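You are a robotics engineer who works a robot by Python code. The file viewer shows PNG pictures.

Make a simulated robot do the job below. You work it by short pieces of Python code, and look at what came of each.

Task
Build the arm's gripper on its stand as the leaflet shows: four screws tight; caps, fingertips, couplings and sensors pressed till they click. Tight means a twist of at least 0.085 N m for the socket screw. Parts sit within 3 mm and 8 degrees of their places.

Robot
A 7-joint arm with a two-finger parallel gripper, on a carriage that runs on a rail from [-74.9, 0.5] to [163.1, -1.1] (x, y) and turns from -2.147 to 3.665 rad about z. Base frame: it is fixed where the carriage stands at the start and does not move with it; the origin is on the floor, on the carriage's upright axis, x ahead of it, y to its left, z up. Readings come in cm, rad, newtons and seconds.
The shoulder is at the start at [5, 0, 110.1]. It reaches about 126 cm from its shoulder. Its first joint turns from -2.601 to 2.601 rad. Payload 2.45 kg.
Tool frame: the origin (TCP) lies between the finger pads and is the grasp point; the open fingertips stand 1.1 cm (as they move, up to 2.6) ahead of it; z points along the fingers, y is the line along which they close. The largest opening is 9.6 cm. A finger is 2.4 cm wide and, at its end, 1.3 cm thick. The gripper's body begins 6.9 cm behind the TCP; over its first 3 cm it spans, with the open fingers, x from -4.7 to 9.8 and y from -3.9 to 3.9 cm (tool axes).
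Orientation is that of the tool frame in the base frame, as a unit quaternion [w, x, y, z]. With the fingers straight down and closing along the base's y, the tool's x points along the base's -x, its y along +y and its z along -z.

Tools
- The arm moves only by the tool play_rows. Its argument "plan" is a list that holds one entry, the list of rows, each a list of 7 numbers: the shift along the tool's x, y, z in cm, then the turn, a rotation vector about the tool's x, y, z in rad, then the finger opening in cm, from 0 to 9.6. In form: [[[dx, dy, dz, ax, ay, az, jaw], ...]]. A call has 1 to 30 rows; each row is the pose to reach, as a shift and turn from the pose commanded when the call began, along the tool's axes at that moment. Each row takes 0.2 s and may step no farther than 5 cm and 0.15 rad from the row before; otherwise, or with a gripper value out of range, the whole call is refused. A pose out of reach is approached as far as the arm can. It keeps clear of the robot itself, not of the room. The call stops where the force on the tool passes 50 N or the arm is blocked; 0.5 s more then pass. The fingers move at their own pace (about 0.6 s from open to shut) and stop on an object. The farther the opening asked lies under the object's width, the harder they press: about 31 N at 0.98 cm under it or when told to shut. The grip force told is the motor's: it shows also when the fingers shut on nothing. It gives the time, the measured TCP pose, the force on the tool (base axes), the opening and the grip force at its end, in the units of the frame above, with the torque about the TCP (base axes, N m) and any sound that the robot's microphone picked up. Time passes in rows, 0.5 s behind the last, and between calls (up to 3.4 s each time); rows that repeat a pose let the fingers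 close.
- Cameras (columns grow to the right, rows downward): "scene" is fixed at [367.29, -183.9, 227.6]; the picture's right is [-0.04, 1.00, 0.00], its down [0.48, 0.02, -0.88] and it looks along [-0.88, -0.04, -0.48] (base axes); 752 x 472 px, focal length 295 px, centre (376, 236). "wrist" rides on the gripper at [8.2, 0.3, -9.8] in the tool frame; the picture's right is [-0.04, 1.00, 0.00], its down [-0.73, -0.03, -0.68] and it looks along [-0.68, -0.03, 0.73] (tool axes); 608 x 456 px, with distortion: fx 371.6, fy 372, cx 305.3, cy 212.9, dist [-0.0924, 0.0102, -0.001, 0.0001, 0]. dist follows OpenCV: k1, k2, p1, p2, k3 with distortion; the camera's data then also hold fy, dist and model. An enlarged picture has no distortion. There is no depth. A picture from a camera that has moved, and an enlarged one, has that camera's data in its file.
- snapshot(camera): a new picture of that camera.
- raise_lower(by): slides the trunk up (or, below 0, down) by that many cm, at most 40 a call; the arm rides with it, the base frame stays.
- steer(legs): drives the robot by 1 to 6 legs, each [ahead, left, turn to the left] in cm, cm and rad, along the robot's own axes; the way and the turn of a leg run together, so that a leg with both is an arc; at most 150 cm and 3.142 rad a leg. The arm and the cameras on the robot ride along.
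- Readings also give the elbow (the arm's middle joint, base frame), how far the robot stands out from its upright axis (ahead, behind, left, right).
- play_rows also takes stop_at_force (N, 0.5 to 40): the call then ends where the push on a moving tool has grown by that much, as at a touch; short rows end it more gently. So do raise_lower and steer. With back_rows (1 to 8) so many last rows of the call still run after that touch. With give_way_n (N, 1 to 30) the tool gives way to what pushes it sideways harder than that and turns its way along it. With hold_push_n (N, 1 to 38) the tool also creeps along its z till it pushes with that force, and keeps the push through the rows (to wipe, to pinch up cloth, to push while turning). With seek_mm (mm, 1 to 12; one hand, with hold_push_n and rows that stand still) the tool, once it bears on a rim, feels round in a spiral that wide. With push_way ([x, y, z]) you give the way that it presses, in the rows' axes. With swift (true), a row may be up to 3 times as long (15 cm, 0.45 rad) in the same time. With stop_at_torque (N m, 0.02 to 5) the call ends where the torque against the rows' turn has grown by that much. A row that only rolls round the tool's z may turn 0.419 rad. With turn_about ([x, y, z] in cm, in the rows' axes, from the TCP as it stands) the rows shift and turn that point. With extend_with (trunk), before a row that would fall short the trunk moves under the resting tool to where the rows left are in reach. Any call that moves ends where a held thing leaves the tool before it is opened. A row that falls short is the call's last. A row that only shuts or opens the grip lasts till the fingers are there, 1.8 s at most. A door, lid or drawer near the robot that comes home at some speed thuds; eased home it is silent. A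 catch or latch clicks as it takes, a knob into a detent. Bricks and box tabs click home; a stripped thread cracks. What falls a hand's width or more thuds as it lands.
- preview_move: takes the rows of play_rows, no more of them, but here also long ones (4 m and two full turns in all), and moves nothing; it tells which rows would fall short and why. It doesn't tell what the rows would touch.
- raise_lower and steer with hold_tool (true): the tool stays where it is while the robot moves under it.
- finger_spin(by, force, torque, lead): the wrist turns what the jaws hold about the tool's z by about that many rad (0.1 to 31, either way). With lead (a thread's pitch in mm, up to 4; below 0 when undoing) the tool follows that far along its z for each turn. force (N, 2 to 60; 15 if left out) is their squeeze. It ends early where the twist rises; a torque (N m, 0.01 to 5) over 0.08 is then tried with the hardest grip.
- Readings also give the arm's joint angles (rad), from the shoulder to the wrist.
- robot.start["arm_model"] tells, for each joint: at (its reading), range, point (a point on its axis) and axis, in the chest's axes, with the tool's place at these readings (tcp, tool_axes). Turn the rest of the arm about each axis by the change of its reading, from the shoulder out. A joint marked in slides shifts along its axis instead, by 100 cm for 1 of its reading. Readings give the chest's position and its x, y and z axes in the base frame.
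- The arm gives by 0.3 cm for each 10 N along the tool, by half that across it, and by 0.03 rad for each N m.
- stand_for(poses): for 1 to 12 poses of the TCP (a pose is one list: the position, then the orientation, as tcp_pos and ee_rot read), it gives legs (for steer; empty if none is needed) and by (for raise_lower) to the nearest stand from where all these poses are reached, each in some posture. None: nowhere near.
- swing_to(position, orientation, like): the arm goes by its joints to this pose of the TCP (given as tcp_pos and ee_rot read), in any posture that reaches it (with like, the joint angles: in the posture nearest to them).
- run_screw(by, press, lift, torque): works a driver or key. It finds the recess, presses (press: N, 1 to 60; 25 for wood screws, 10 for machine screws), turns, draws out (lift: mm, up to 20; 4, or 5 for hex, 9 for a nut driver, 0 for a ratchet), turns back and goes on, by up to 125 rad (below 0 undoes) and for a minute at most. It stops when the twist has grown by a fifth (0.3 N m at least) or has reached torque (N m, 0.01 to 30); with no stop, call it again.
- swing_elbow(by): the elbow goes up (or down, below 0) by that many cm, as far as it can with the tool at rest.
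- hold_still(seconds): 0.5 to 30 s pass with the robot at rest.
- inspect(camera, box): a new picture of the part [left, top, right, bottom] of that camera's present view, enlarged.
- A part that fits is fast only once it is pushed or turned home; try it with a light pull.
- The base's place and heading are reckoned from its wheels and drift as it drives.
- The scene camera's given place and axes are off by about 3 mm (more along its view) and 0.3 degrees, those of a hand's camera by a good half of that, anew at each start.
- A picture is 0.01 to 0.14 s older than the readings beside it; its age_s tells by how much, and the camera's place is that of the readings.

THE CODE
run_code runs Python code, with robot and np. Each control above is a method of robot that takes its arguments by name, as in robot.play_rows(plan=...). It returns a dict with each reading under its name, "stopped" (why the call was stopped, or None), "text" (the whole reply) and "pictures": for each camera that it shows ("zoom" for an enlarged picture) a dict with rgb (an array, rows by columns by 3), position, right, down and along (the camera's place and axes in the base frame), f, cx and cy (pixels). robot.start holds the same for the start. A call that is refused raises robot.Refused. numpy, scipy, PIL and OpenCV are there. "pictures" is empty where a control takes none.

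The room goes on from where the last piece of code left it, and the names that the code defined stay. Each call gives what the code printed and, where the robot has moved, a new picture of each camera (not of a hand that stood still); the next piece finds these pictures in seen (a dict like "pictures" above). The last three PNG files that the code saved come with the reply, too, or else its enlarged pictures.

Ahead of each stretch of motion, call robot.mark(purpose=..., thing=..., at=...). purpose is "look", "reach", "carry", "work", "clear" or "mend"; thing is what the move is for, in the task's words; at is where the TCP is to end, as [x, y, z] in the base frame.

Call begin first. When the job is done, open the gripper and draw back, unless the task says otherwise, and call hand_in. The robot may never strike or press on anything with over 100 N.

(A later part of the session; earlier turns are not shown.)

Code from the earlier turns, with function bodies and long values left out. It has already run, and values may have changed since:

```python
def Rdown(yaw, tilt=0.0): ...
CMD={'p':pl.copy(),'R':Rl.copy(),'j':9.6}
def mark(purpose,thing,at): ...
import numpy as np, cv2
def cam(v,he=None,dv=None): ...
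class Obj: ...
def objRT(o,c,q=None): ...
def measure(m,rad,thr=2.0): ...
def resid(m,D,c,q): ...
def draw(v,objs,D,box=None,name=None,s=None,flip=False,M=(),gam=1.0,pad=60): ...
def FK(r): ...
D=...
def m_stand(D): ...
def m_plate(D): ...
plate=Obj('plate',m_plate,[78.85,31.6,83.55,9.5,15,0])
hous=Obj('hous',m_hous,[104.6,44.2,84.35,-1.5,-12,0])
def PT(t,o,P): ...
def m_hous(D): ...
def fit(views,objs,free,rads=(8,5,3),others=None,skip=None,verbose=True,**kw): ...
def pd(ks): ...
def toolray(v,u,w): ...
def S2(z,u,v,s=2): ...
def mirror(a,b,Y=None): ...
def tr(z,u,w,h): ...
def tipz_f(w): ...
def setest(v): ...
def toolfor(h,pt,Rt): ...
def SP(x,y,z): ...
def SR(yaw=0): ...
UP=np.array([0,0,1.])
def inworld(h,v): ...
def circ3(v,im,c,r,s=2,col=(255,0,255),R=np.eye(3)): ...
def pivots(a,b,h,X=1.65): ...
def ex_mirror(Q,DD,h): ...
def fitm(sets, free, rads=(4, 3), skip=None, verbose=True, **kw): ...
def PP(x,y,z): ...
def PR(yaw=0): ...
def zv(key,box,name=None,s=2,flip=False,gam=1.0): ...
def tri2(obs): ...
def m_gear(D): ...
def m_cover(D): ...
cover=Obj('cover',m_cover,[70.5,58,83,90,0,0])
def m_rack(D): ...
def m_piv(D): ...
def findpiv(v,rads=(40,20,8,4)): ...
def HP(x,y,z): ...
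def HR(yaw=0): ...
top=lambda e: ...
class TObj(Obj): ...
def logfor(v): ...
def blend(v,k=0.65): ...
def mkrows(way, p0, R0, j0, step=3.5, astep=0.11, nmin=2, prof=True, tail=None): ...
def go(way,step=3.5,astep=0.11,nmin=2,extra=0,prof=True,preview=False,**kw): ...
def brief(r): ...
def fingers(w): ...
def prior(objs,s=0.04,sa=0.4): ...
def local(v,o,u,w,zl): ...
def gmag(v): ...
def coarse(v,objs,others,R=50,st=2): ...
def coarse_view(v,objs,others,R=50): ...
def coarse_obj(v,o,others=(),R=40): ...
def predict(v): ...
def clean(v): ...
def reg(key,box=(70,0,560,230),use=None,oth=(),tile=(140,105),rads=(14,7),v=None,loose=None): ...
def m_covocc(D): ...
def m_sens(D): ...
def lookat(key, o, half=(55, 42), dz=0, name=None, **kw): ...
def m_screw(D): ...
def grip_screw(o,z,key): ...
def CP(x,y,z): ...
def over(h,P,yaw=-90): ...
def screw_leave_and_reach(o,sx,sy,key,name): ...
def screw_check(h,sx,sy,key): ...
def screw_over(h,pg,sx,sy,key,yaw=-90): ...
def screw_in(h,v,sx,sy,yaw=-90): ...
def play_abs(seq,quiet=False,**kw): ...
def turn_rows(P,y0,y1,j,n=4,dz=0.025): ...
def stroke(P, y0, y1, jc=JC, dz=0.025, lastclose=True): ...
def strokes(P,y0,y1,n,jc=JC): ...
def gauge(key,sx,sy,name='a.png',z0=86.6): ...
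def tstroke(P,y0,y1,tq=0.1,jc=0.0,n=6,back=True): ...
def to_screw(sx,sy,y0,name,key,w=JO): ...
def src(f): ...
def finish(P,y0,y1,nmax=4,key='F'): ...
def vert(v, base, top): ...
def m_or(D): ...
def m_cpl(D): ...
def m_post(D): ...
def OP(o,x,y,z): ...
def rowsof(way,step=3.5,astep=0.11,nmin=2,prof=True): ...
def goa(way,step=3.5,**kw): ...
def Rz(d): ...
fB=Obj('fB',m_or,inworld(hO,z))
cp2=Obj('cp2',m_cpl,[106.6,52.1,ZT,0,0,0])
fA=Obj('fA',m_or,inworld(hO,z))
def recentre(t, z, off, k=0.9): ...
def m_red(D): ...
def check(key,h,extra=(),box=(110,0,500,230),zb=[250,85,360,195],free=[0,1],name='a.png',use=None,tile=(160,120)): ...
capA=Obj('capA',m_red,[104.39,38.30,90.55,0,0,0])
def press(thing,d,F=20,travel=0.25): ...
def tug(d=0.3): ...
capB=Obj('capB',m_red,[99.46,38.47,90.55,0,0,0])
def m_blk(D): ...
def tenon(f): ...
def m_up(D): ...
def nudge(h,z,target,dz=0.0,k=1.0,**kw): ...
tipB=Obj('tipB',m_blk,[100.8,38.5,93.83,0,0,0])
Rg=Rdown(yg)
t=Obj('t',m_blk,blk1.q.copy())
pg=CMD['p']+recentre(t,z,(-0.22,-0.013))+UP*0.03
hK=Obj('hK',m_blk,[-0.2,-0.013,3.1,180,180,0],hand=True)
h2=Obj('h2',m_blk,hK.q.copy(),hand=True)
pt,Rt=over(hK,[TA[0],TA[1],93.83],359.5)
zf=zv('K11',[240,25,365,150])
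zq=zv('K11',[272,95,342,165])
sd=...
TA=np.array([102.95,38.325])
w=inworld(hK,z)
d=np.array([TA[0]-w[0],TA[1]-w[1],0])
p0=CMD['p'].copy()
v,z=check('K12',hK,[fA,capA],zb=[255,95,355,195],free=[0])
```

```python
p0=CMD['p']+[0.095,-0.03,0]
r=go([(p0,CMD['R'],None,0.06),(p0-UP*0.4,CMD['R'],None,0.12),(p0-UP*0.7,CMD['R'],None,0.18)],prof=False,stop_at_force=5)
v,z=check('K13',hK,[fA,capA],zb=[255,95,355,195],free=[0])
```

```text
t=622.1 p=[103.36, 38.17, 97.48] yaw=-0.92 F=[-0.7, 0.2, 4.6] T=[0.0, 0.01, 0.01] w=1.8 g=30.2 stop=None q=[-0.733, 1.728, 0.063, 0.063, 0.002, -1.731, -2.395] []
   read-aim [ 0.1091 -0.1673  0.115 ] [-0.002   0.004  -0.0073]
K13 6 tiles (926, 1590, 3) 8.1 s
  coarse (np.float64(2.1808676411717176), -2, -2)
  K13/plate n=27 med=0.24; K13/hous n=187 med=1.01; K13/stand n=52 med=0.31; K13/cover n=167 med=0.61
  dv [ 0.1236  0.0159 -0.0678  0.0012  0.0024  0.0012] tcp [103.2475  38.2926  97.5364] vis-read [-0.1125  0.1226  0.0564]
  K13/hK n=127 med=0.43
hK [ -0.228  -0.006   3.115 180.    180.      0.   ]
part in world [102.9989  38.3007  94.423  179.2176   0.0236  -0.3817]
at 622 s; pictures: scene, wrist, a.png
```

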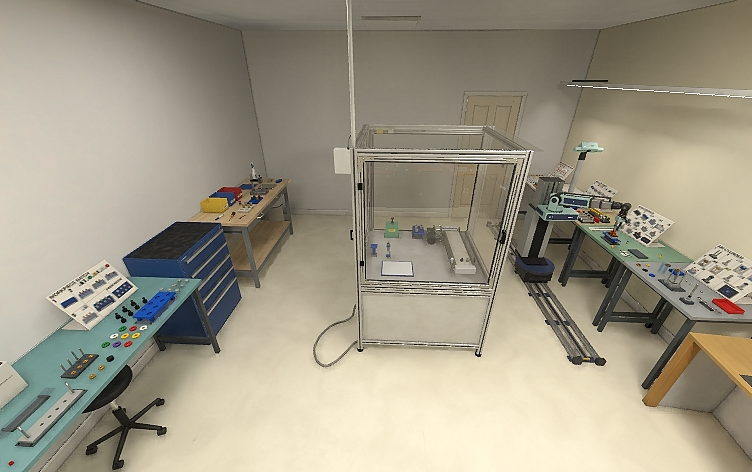

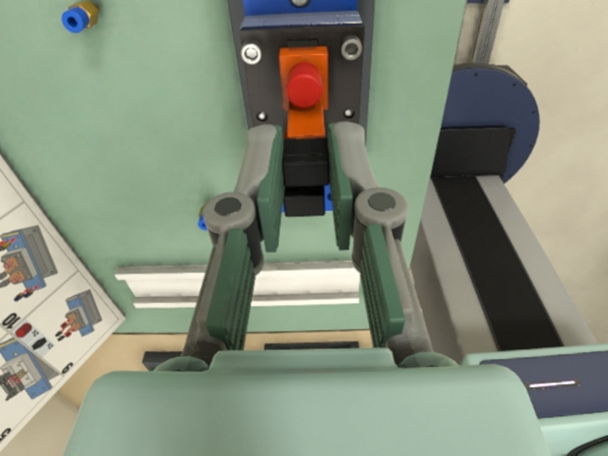

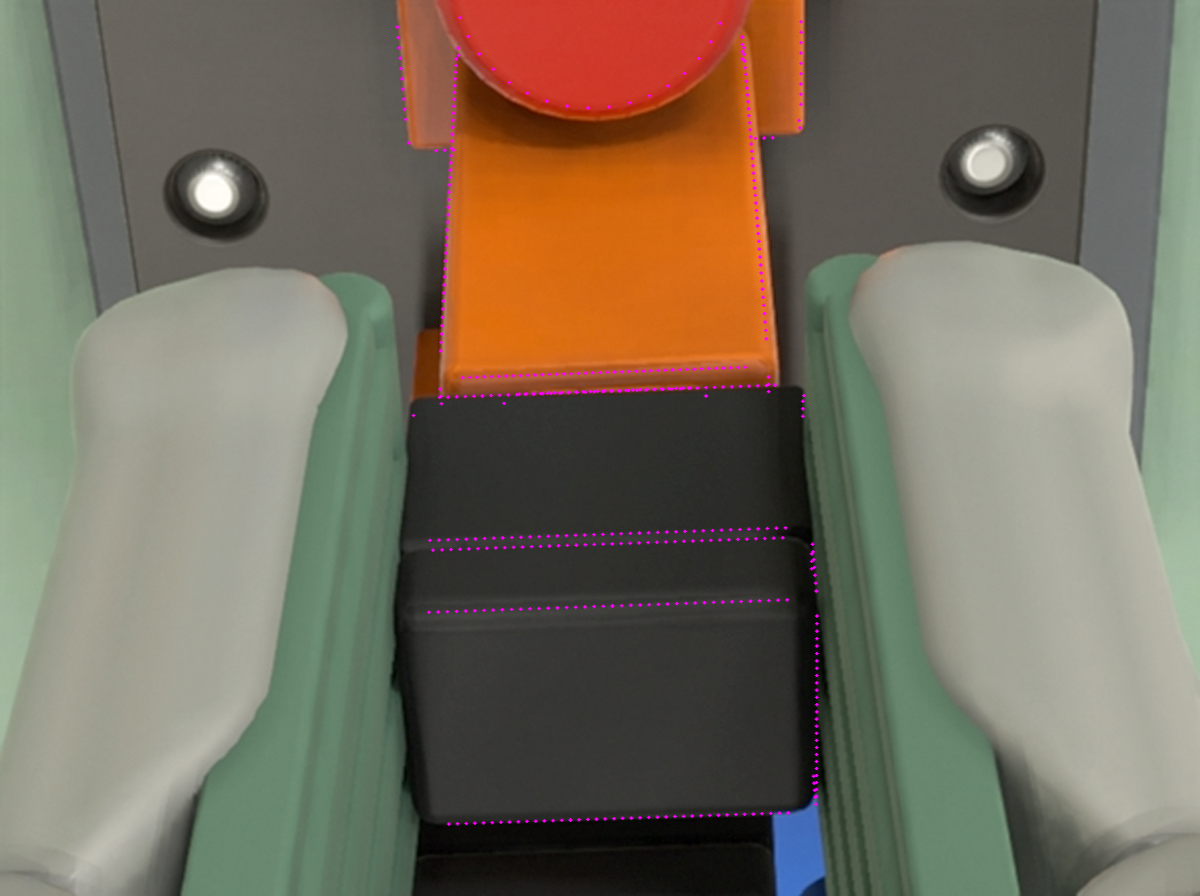

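```python
r=press('fingertip',1.15,F=16,travel=0.6)
print(CMD['p'])
v,z=check('K14',hK,[fA,capA],zb=[255,95,355,195],free=[0])
```

```text
t=624.4 p=[103.19, 38.24, 96.89] yaw=-0.80 F=[-1.6, -0.1, 16.1] T=[0.01, 0.05, 0.04] w=1.8 g=31.0 stop=None q=[-0.735, 1.716, 0.061, 0.061, 0.002, -1.717, -2.393] ['heard: snap']
   read-aim [-0.0609 -0.0973  0.675 ] [ 0.002   0.002  -0.0053]
[103.2509  38.3373  96.215 ]
K14 6 tiles (926, 1590, 3) 7.7 s
  coarse (np.float64(2.121416485618604), -2, -14)
  K14/plate n=26 med=0.26; K14/hous n=202 med=0.98; K14/stand n=56 med=0.29; K14/cover n=162 med=0.60
  dv [-0.0201  0.0752  0.0008  0.0015  0.0025  0.0016] tcp [103.1149  38.3166  96.9267] vis-read [-0.0751  0.0766  0.0367]
  K14/hK n=126 med=0.34
hK [ -0.2284  -0.006    3.115  180.     180.       0.    ]
part in world [102.8691  38.3323  93.8131 179.2141  -0.1176  -0.3236]
at 624 s; pictures: scene, wrist, a.png
```

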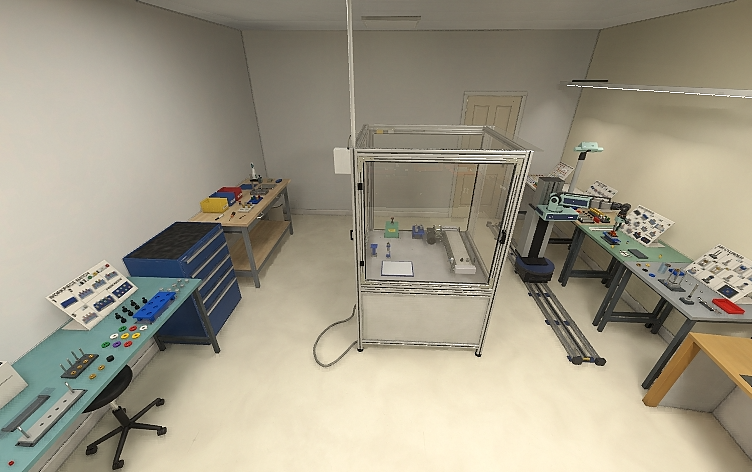

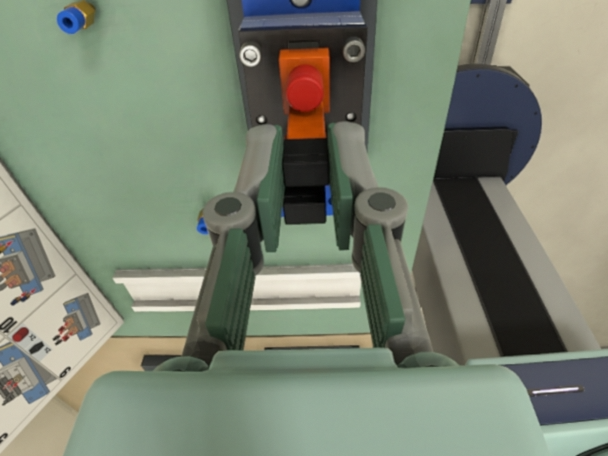

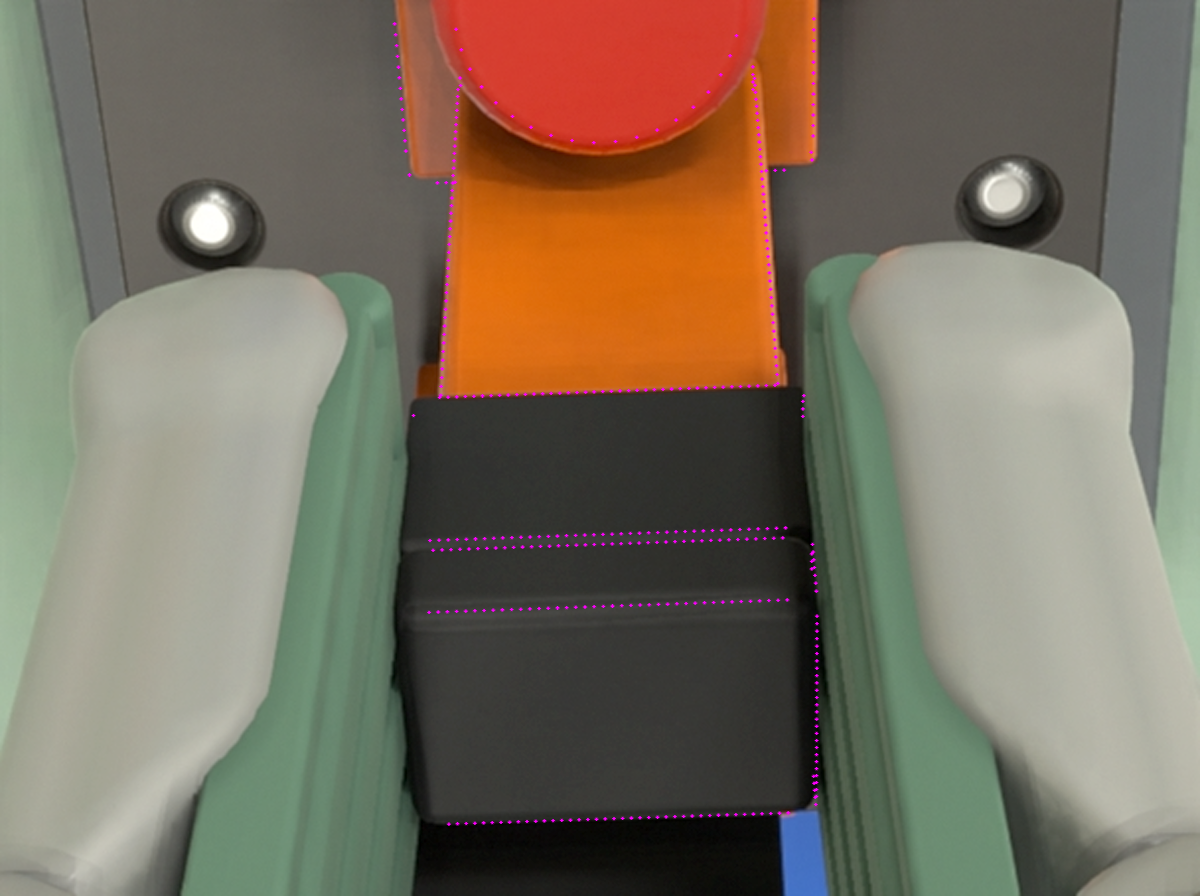

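```python
p0=CMD['p'].copy()
r=go([(p0+[0,0,0.6],CMD['R'],None,0.25),(p0+[0.03,0,0.98],CMD['R'],None,0.12)],prof=False,extra=1)
v,z=check('K15',hK,[fA,capA],zb=[255,95,355,195],free=[0])
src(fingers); print(FK if not callable(FK) else 'fn')
zk_=zv('K15',[320,110,440,260],'b.png',gam=.7)
```

```text
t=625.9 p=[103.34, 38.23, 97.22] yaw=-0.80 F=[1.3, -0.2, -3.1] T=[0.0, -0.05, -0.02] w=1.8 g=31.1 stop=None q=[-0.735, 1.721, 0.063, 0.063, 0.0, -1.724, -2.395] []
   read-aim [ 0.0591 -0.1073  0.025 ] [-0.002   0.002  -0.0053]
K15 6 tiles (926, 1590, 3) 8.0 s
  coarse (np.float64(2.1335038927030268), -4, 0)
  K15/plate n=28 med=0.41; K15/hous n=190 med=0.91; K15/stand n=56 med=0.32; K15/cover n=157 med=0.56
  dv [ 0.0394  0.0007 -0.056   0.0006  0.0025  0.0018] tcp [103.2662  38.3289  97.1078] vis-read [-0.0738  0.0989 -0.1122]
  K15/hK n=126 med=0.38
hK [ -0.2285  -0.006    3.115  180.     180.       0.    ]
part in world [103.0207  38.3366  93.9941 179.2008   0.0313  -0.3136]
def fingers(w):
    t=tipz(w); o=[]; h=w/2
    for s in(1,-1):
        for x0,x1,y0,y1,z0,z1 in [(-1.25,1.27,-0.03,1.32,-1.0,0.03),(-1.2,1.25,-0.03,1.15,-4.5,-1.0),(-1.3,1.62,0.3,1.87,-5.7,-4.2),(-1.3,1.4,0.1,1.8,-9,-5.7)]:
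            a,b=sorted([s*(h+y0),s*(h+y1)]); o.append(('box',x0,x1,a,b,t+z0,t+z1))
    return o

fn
at 626 s; pictures: scene, wrist, a.png, b.png
```

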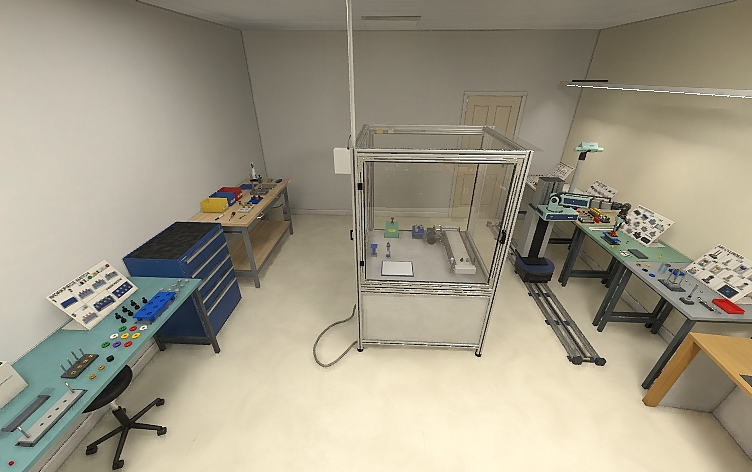

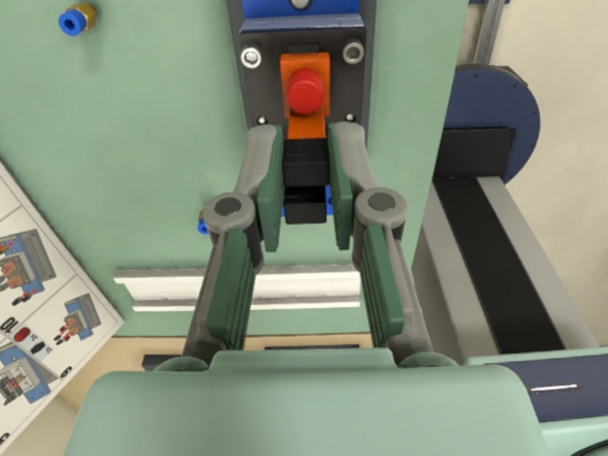

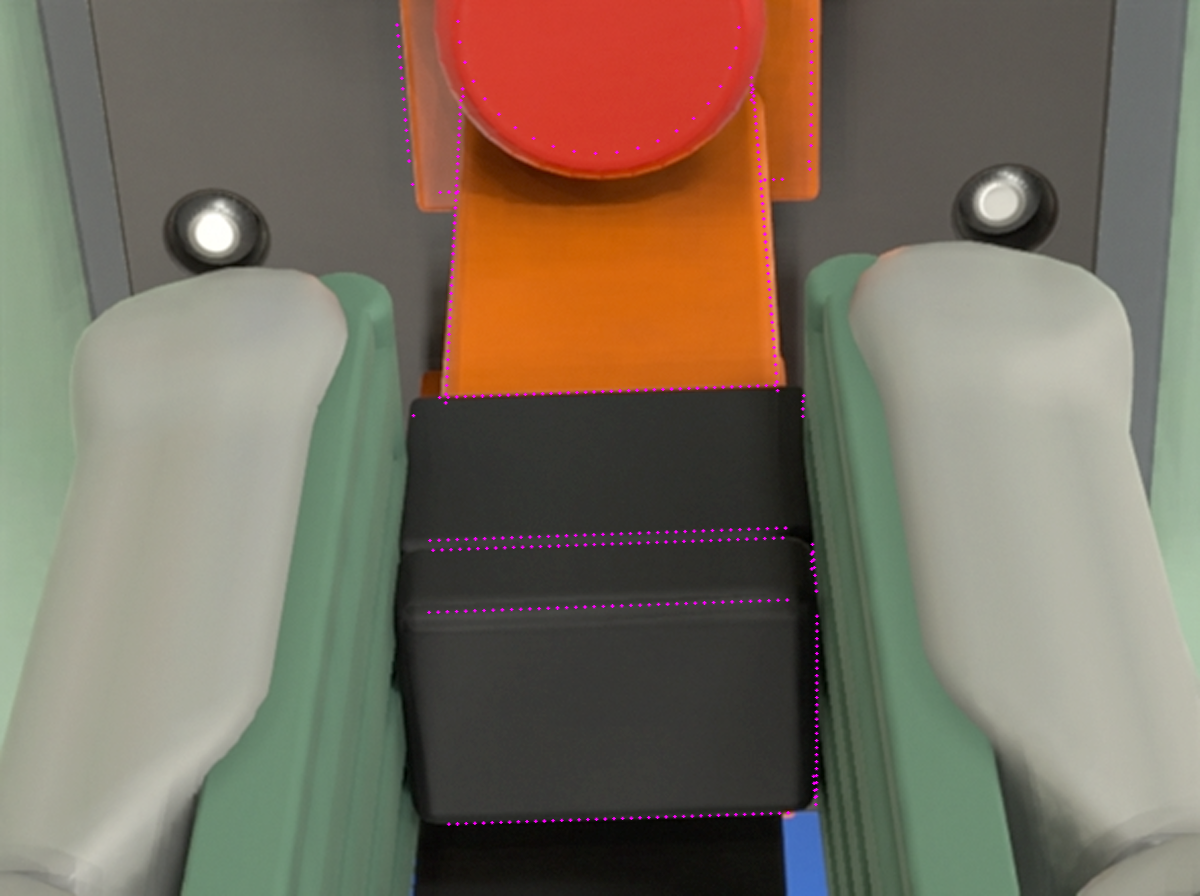

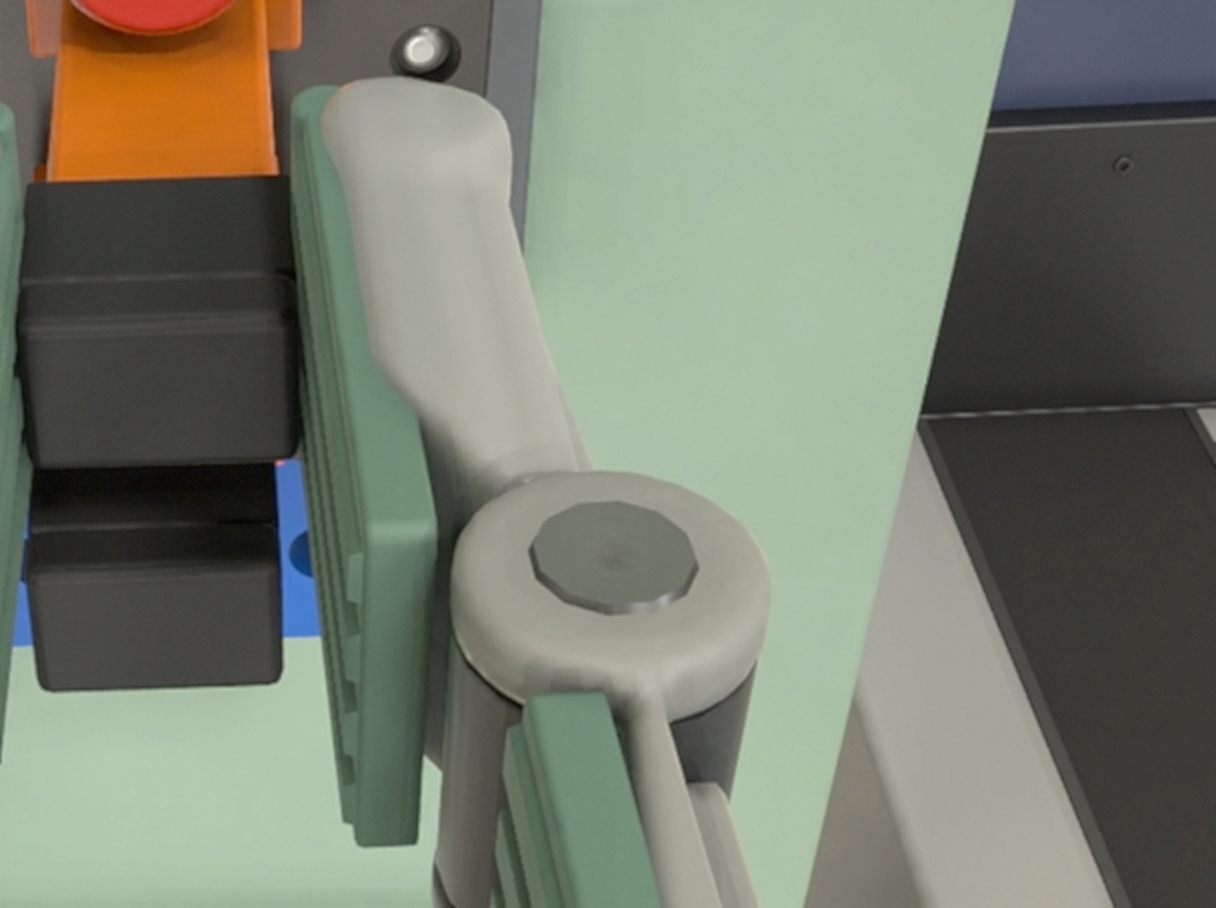

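```python
tipA=Obj('tipA',m_blk,[102.95,38.33,93.83,0,0,0]); DONE=[fA,fB,capA,capB,tipA,tipB]
CMD['p']=cam(v)[2]+UP*0.09; CMD['R']=Rdown(359.3)
p0=CMD['p'].copy(); R0=CMD['R'].copy()
mark('clear','fingertip',p0+UP*2)
go([(p0-UP*0.2,R0,3.0)],nmin=2,extra=0)
yg=cp2.q[3]+300; Rg=Rdown(yg); pg=cp2.q[:3]+UP*(1.2+2.75)
mark('reach','coupling',pg)
r=goa([(p0+UP*2.0,R0,3.0,1.1),(p0+[0.8,4,2.2],Rdown(355)),(np.array([106.2,50,94]),Rdown(yg+4)),(pg+UP*3.2,Rg,None,2.0),(pg+UP*1.4,Rg,None,0.9),(pg,Rg,None,0.5)],step=3.2)
def look_fit(key,o,half,dz,free,R=60,name='a.png',gam=.8):
    z=lookat(key,o,half=half,dz=dz); t=Obj('t',o.model,o.q.copy()); print(coarse_obj(z,t,R=R)); fitm([(z,[t],[t])],{t:free},rads=(8,5,3))
    draw(z,[t],D,name=name,box=(0,0,999,999),gam=gam); c=cam(z); print('in tool',c[3].T@(t.q[:3]-c[2]), c[2],CMD['p']); return t,z
t,z=look_fit('C1k',cp2,(60,45),1.6,[0,1,3])
```

```text
t=626.7 p=[103.35, 38.09, 97.15] yaw=-0.11 F=[0.6, -0.2, -0.2] T=[0.01, -0.01, -0.02] w=2.97 g=0.0 stop=None q=[-0.733, 1.721, 0.063, 0.063, 0.0, -1.723, -2.403] []
   read-aim [ 0.0838 -0.2389  0.1522] [0.     0.002  0.0102]
t=629.9 p=[106.48, 51.72, 85.79] yaw=-26.82 F=[0.3, 0.6, 0.8] T=[0.01, 0.0, 0.03] w=2.97 g=0.1 stop=None q=[-0.846, 1.532, 0.119, 0.119, 0.002, -1.538, -1.829] []
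   read-aim [-0.134  -0.1114  0.04  ] [-0.0005  0.0063  0.0025]
(np.float64(2.3863332351809303), -6, 18)
  C1k/t n=196 med=0.47
t [106.4886  51.9575  81.8     33.0841   0.       0.    ]
in tool [ 0.0223 -0.11    3.9403] [106.4415  51.8714  85.7407] [106.614   51.8314  85.75  ]
at 630 s; pictures: scene, wrist, a.png
```

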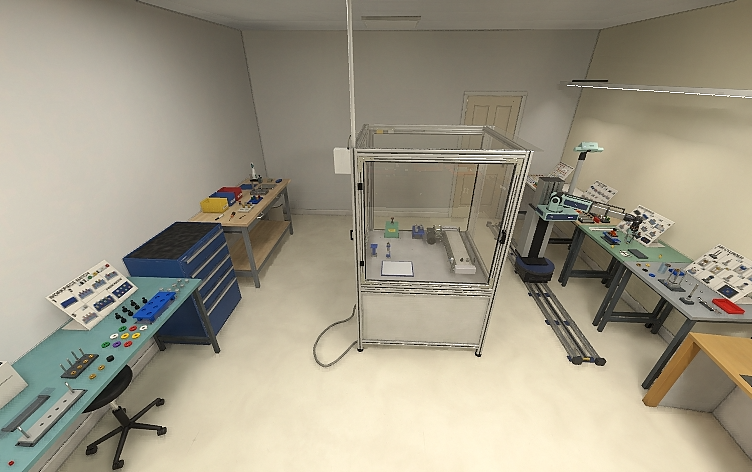

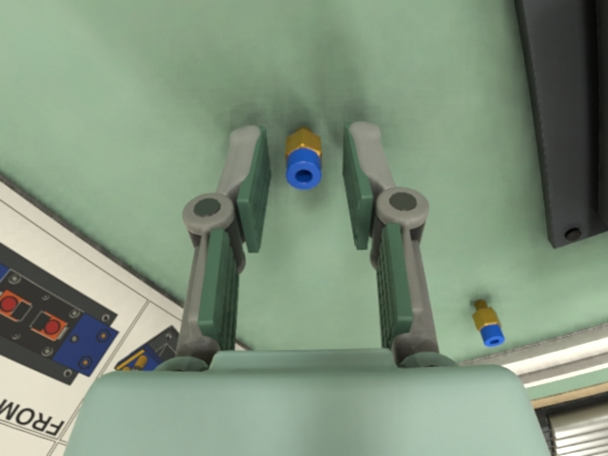

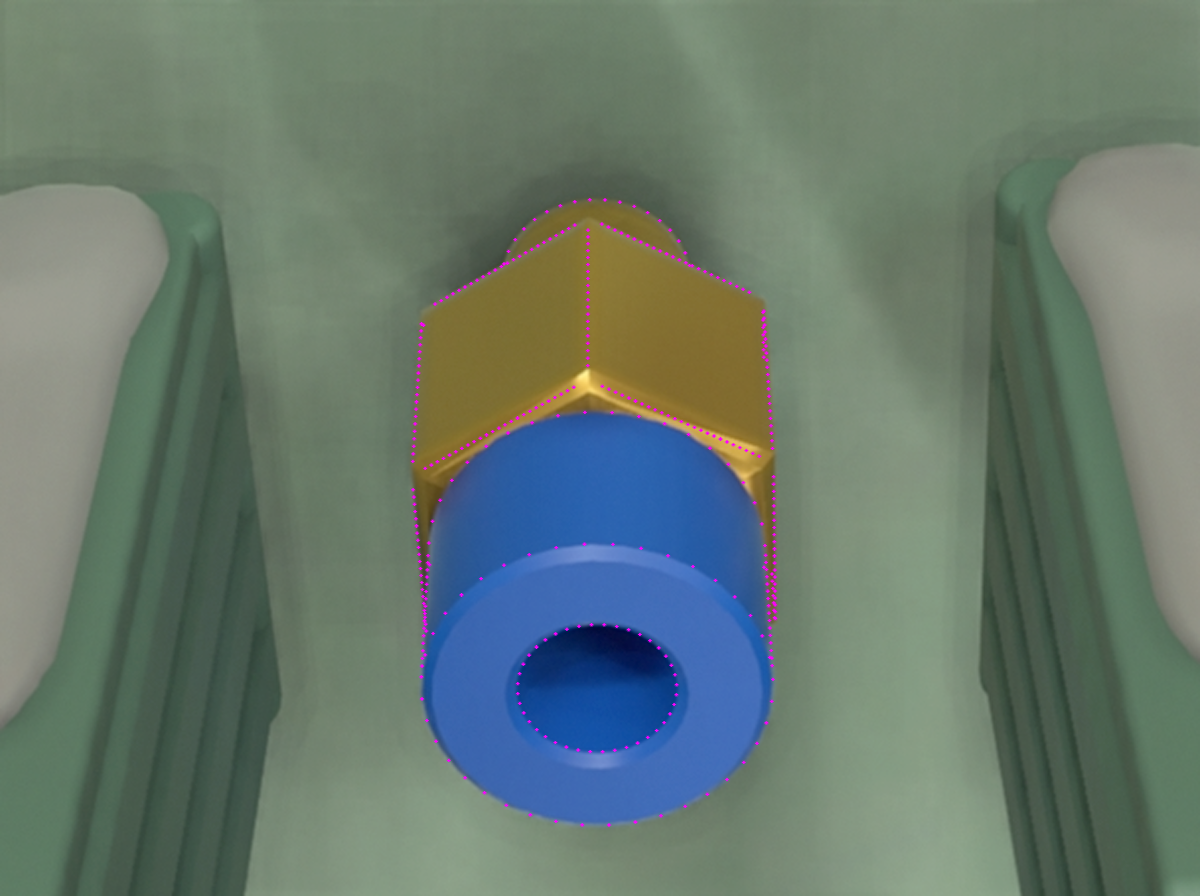

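```python
zl=zv('C1k',[50,310,130,380],'c.png',s=2,flip=True)
h2=Obj('h2',m_cpl,t.q.copy()); M,sd=fitm([(z,[h2],[h2])],{h2:[0,1,2,3]},rads=(3,3)); print(sd)
pg=CMD['p']+recentre(t,z,(0.0,-0.013))
r=go([(pg,Rg,2.5),(pg,Rg,0.2)],nmin=3,extra=1,prof=False)
def held(key,model,q,free,zb=[250,110,360,200],name='a.png',gam=.8):
    z=zv(key,zb); predict(z); h=Obj('h',model,q,hand=True)
    print(coarse_obj(z,h,R=30)); fitm([(z,[h],[h])],{h:free},rads=(6,4,3)); draw(z,[h],D,name=name,box=(0,0,999,999),gam=gam)
    h2=Obj('h2',model,h.q.copy(),hand=True); M,sd=fitm([(z,[h2],[h2])],{h2:sorted(set(free+[2,4,5]))},rads=(3,3)); print(sd); print('world',inworld(h,z)); return h,z
hC,z=held('C2k',m_cpl,[0,-0.013,3.94,180,180,0],[0,1,3])
```

```text
C1k/h2 n=195 med=0.47
h2 [106.4921  51.9555  81.8058  33.1561   0.       0.    ]
[0.018  0.0102 0.0304 0.7298]
t=631.7 p=[106.65, 51.65, 85.8] yaw=-26.82 F=[-0.6, 0.3, -0.1] T=[0.0, 0.0, -0.01] w=1.61 g=31.3 stop=None q=[-0.846, 1.532, 0.119, 0.119, 0.002, -1.538, -1.829] []
   read-aim [-0.0213 -0.2503  0.05  ] [-0.0005  0.0063  0.0025]
(np.float64(2.3440186305640567), 0, 6)
  C2k/h n=209 med=0.65
h [ -0.0639  -0.0042   3.94   177.894  180.       0.    ]
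  C2k/h2 n=210 med=0.59
h2 [ -0.0421  -0.0079   3.9291 177.7778 179.9016  -0.357 ]
[0.0218 0.0083 0.0374 0.7366 0.2128 0.2609]
world [106.5016  51.9025  81.8169 155.3467   0.0846  -0.3427]
at 632 s; pictures: scene, wrist, c.png, a.png
```

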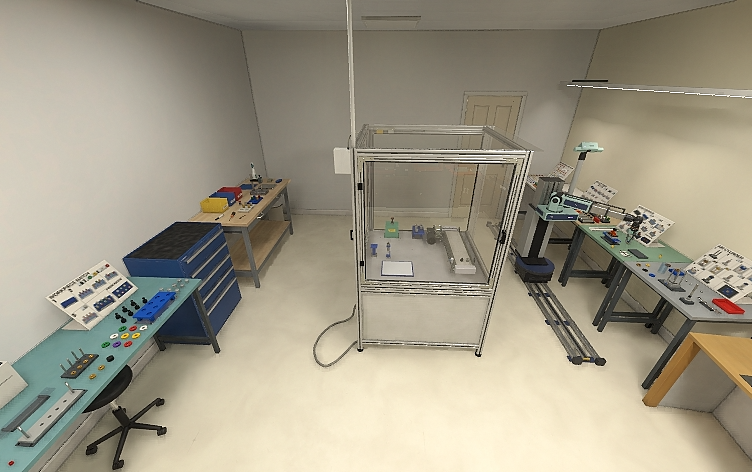

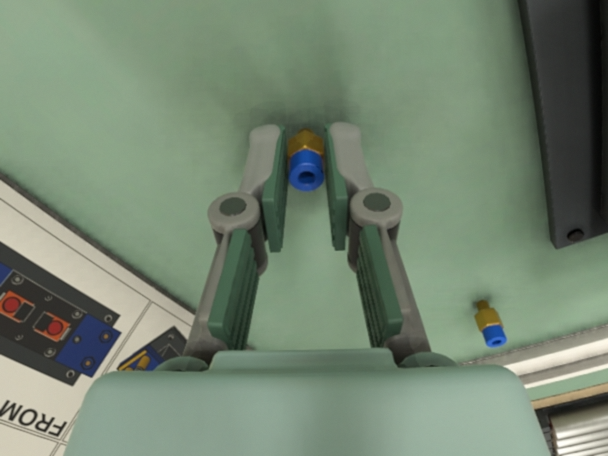

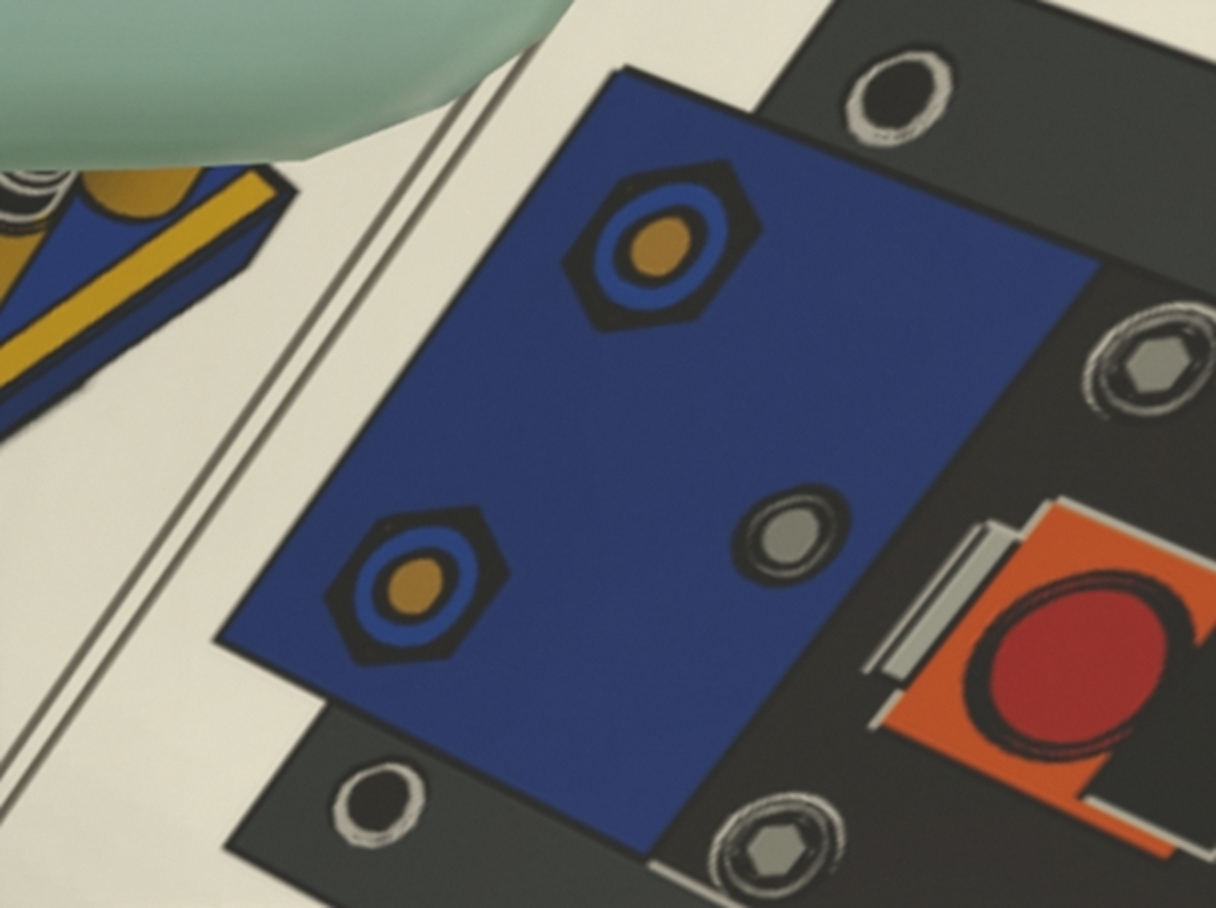

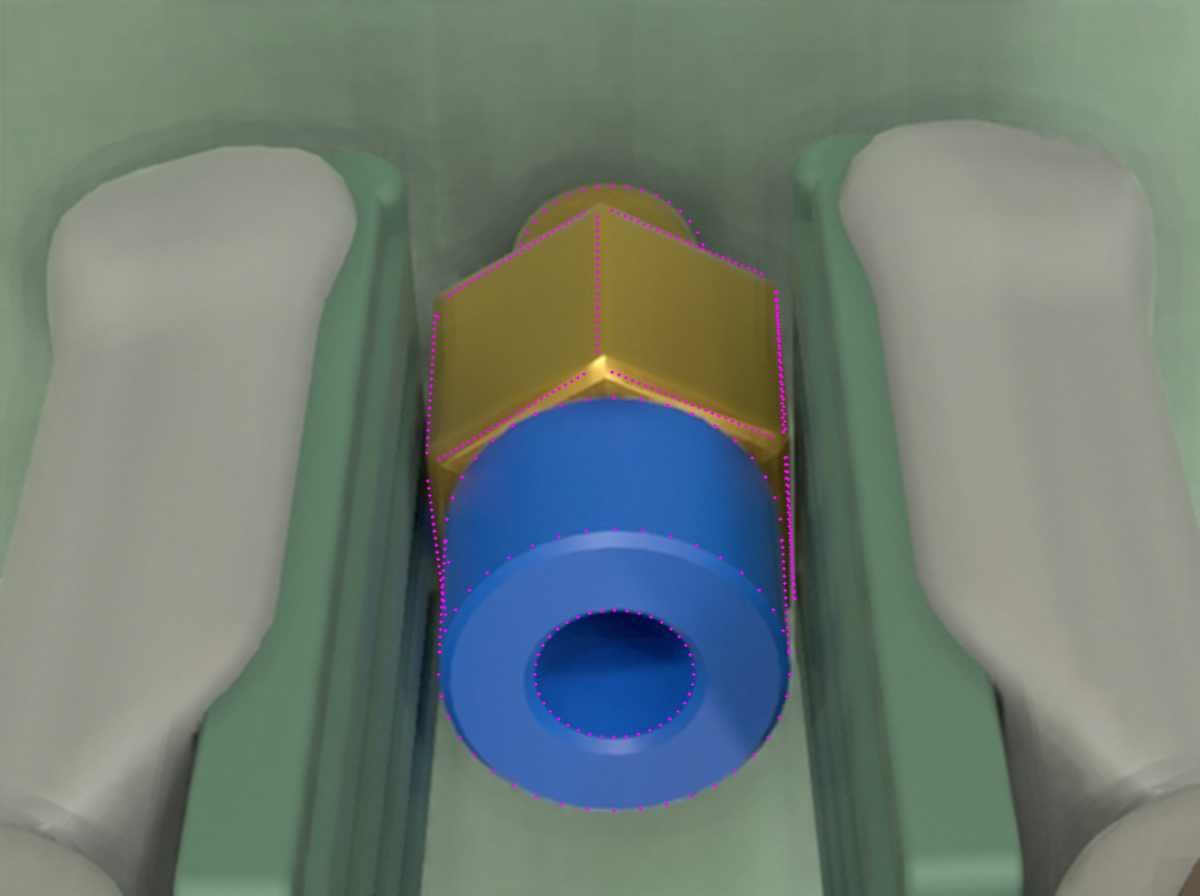

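```python
hC.q[:4]=[-0.055,-0.008,3.935,179.5]
HC=PP(-8,1.7,0); pt,Rt=over(hC,HC,269.4); print(HC,pt)
mark('carry','coupling',pt-UP*0.85)
r=goa([(pg+UP*2.5,Rdown(yg-2),None,1.8),(np.array([101.5,48.5,92.6]),Rdown(305)),(np.array([95.2,43.8,93.0]),Rdown(274)),(pt+[0,0.3,1.5],Rt,None,1.2),(pt+UP*0.55,Rt,None,0.35)],step=3.0)
v,z=check('C3k',hC,[plate],box=(60,0,460,240),zb=[255,95,355,195],free=[0,1])
print('hole',HC)
```

```text
[93.9037 40.242  86.8026] [93.8951 40.1871 90.7376]
t=635.3 p=[93.99, 40.01, 91.33] yaw=-90.32 F=[-0.4, 0.3, -1.2] T=[0.01, 0.01, 0.0] w=1.61 g=30.7 stop=None q=[-0.878, 1.625, 0.033, 0.033, 0.003, -1.627, -0.689] []
   read-aim [ 0.0949 -0.1771  0.0424] [0.0014 0.0042 0.0048]
C3k 9 tiles (986, 1638, 3) 14.0 s
  coarse (np.float64(2.1150517501287913), -4, 4)
  C3k/plate n=154 med=0.24; C3k/hous n=335 med=0.56; C3k/stand n=11 med=0.78; C3k/cover n=180 med=1.10
  dv [-0.1147  0.0519 -0.0184  0.0017 -0.0009  0.0006] tcp [93.9008 40.1284 91.263 ] vis-read [-0.0892  0.1184 -0.067 ]
  C3k/h n=191 med=0.65
h [ -0.0615  -0.0061   3.935  179.5    180.       0.    ]
part in world [93.9043 40.2119 87.3285 90.242   0.0413 -0.3215]
hole [93.9037 40.242  86.8026]
at 635 s; pictures: scene, wrist, a.png
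```

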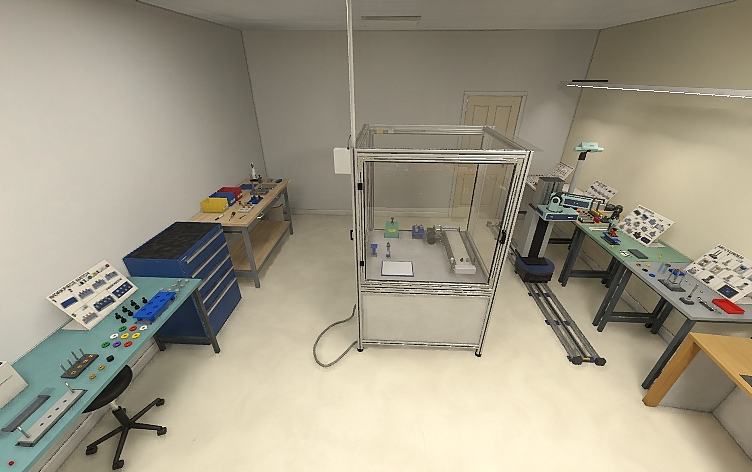

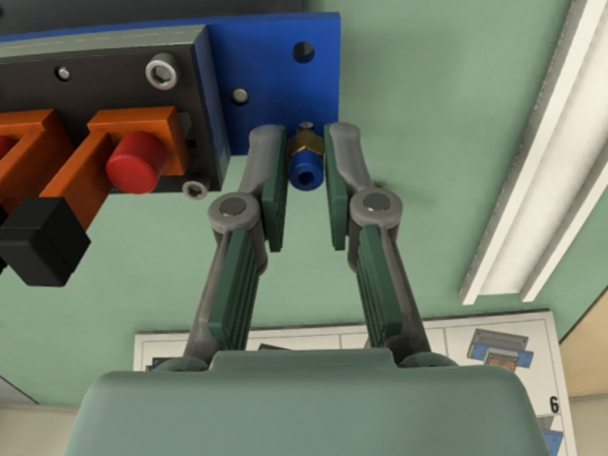

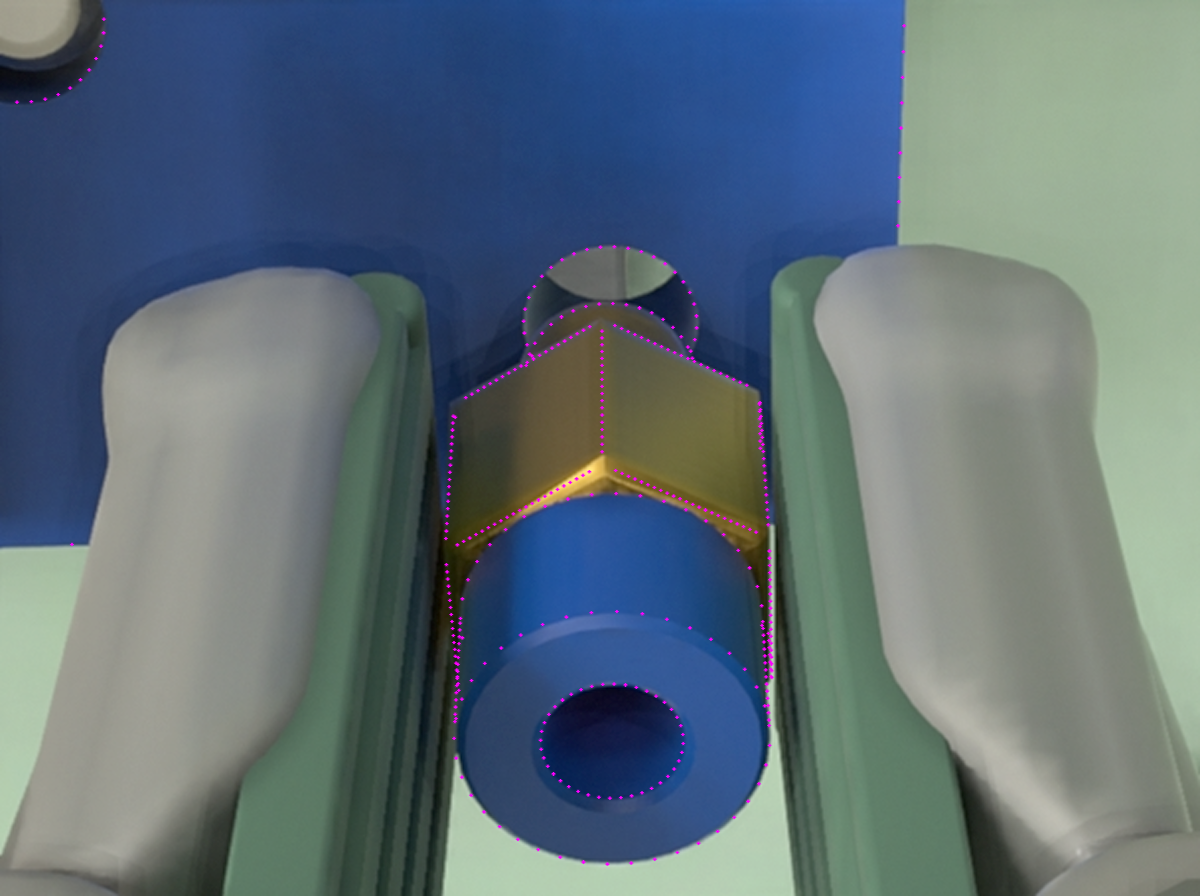

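```python
def lower(h,z,HC,depth=0.4,F=5):
    w=inworld(h,z); d=np.array([HC[0]-w[0],HC[1]-w[1],0]); p0=CMD['p']+d; gap=w[2]-HC[2]; print('shift',d,'gap',gap)
    return go([(p0-UP*max(0.05,gap-0.2),CMD['R'],None,0.14),(p0-UP*(gap+depth),CMD['R'],None,0.13)],prof=False,stop_at_force=F)
r=lower(hC,z,HC)
v,z=check('C4k',hC,[plate],box=(60,0,460,240),zb=[255,95,355,195],free=[0,1])
```

```text
shift [-0.0007  0.0301  0.    ] gap 0.525895527488828
t=637.1 p=[93.79, 40.1, 90.58] yaw=-90.16 F=[0.3, 1.0, 2.8] T=[0.01, 0.0, 0.0] w=1.61 g=31.0 stop=None q=[-0.88, 1.611, 0.033, 0.033, 0.003, -1.613, -0.688] []
   read-aim [-0.1044 -0.1172  0.2183] [0.0014 0.0014 0.0076]
C4k 9 tiles (986, 1638, 3) 17.3 s
  coarse (np.float64(2.0290009691156223), 8, 0)
  C4k/plate n=149 med=0.31; C4k/hous n=330 med=0.51; C4k/stand n=16 med=2.04; C4k/cover n=154 med=0.96
  dv [ 0.0599  0.0554 -0.0434  0.0017 -0.0008 -0.0034] tcp [93.8671 40.2337 90.5694] vis-read [ 0.0771  0.1337 -0.0106]
  C4k/h n=190 med=0.73
h [ -0.0611  -0.0061   3.935  179.5    180.       0.    ]
part in world [93.8725 40.3171 86.6348 90.115   0.0164 -0.3253]
at 637 s; pictures: scene, wrist, a.png
```

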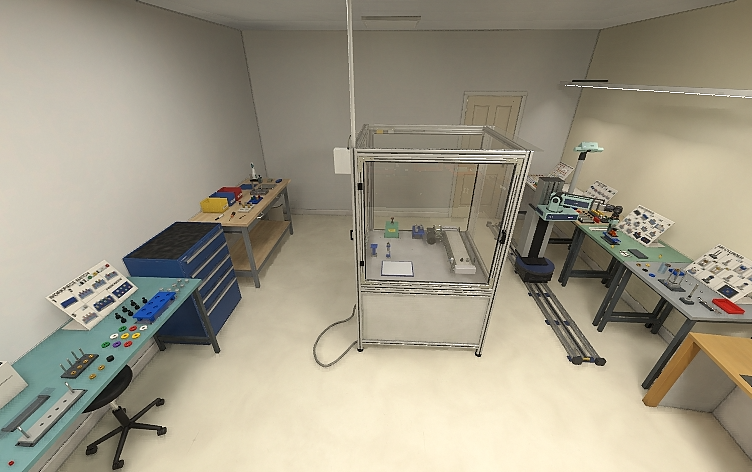

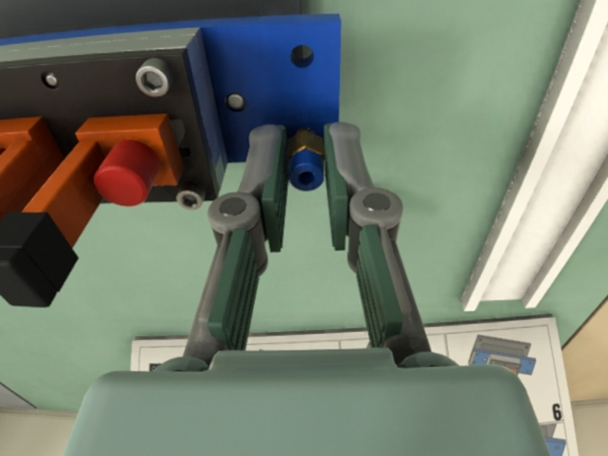

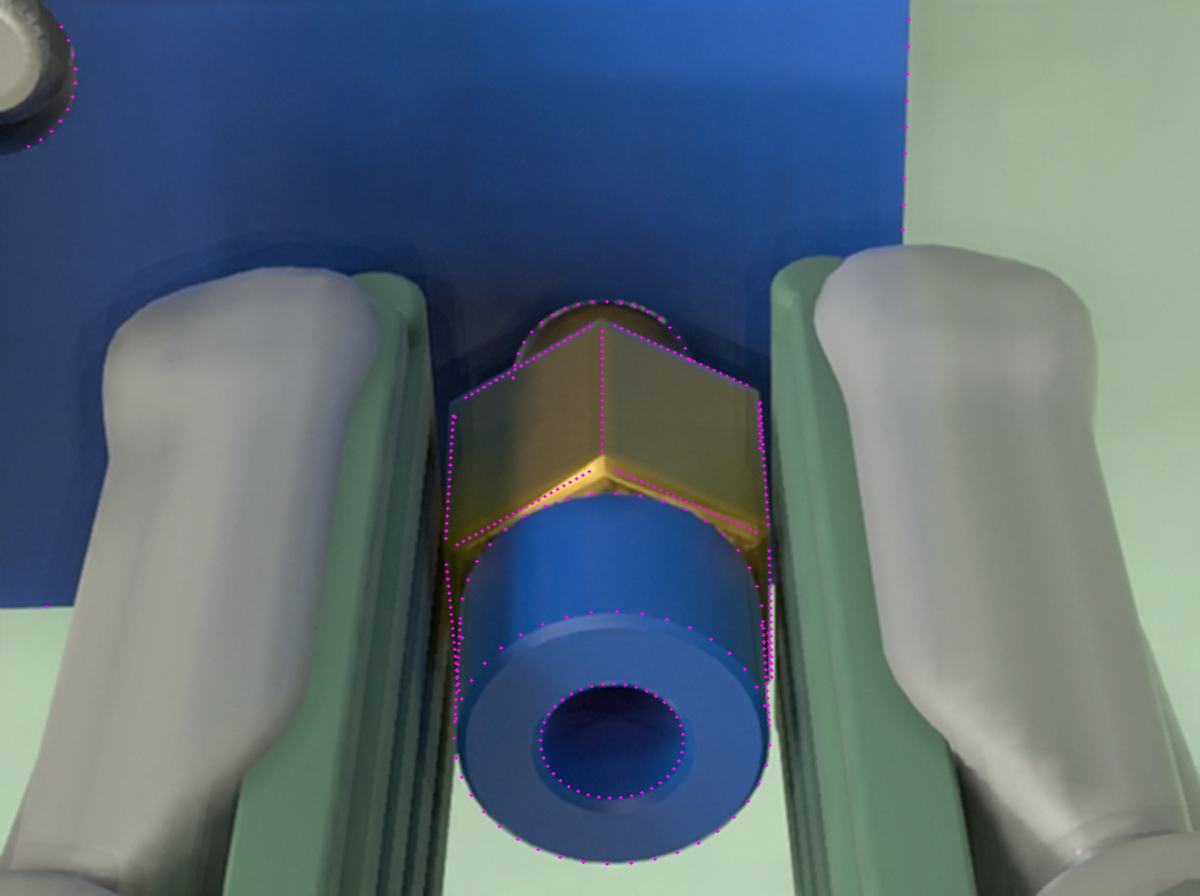

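```python
p0=CMD['p']+[0.03,-0.07,0.0]
r=go([(p0+UP*0.05,CMD['R'],None,0.06),(p0-UP*0.25,CMD['R'],None,0.1)],prof=False,stop_at_force=6)
v,z=check('C5k',hC,[plate],box=(60,0,460,240),zb=[255,95,355,195],free=[0,1],use=[plate,hous,cover])
```

```text
t=638.3 p=[93.93, 40.11, 90.44] yaw=-90.16 F=[-2.4, 3.5, 5.2] T=[0.14, 0.09, 0.01] w=1.61 g=31.4 stop=None q=[-0.876, 1.609, 0.033, 0.033, 0.009, -1.609, -0.691] []
   read-aim [ 0.0056 -0.0372  0.3283] [0.0043 0.0042 0.0076]
C5k 9 tiles (986, 1638, 3) 16.4 s
  coarse (np.float64(2.1030513662222576), 2, -4)
  C5k/plate n=145 med=0.31; C5k/hous n=327 med=0.50; C5k/cover n=146 med=1.04
  dv [ 0.0224  0.0708 -0.0823  0.0026 -0.0005 -0.003 ] tcp [93.8842 40.2168 90.4428] vis-read [-0.0458  0.1068  0.0028]
  C5k/h n=183 med=0.71
h [ -0.0611  -0.0051   3.935  179.5    180.       0.    ]
part in world [93.8748 40.3153 86.5086 90.1586  0.2156 -0.5448]
at 638 s; pictures: scene, wrist, a.png
```

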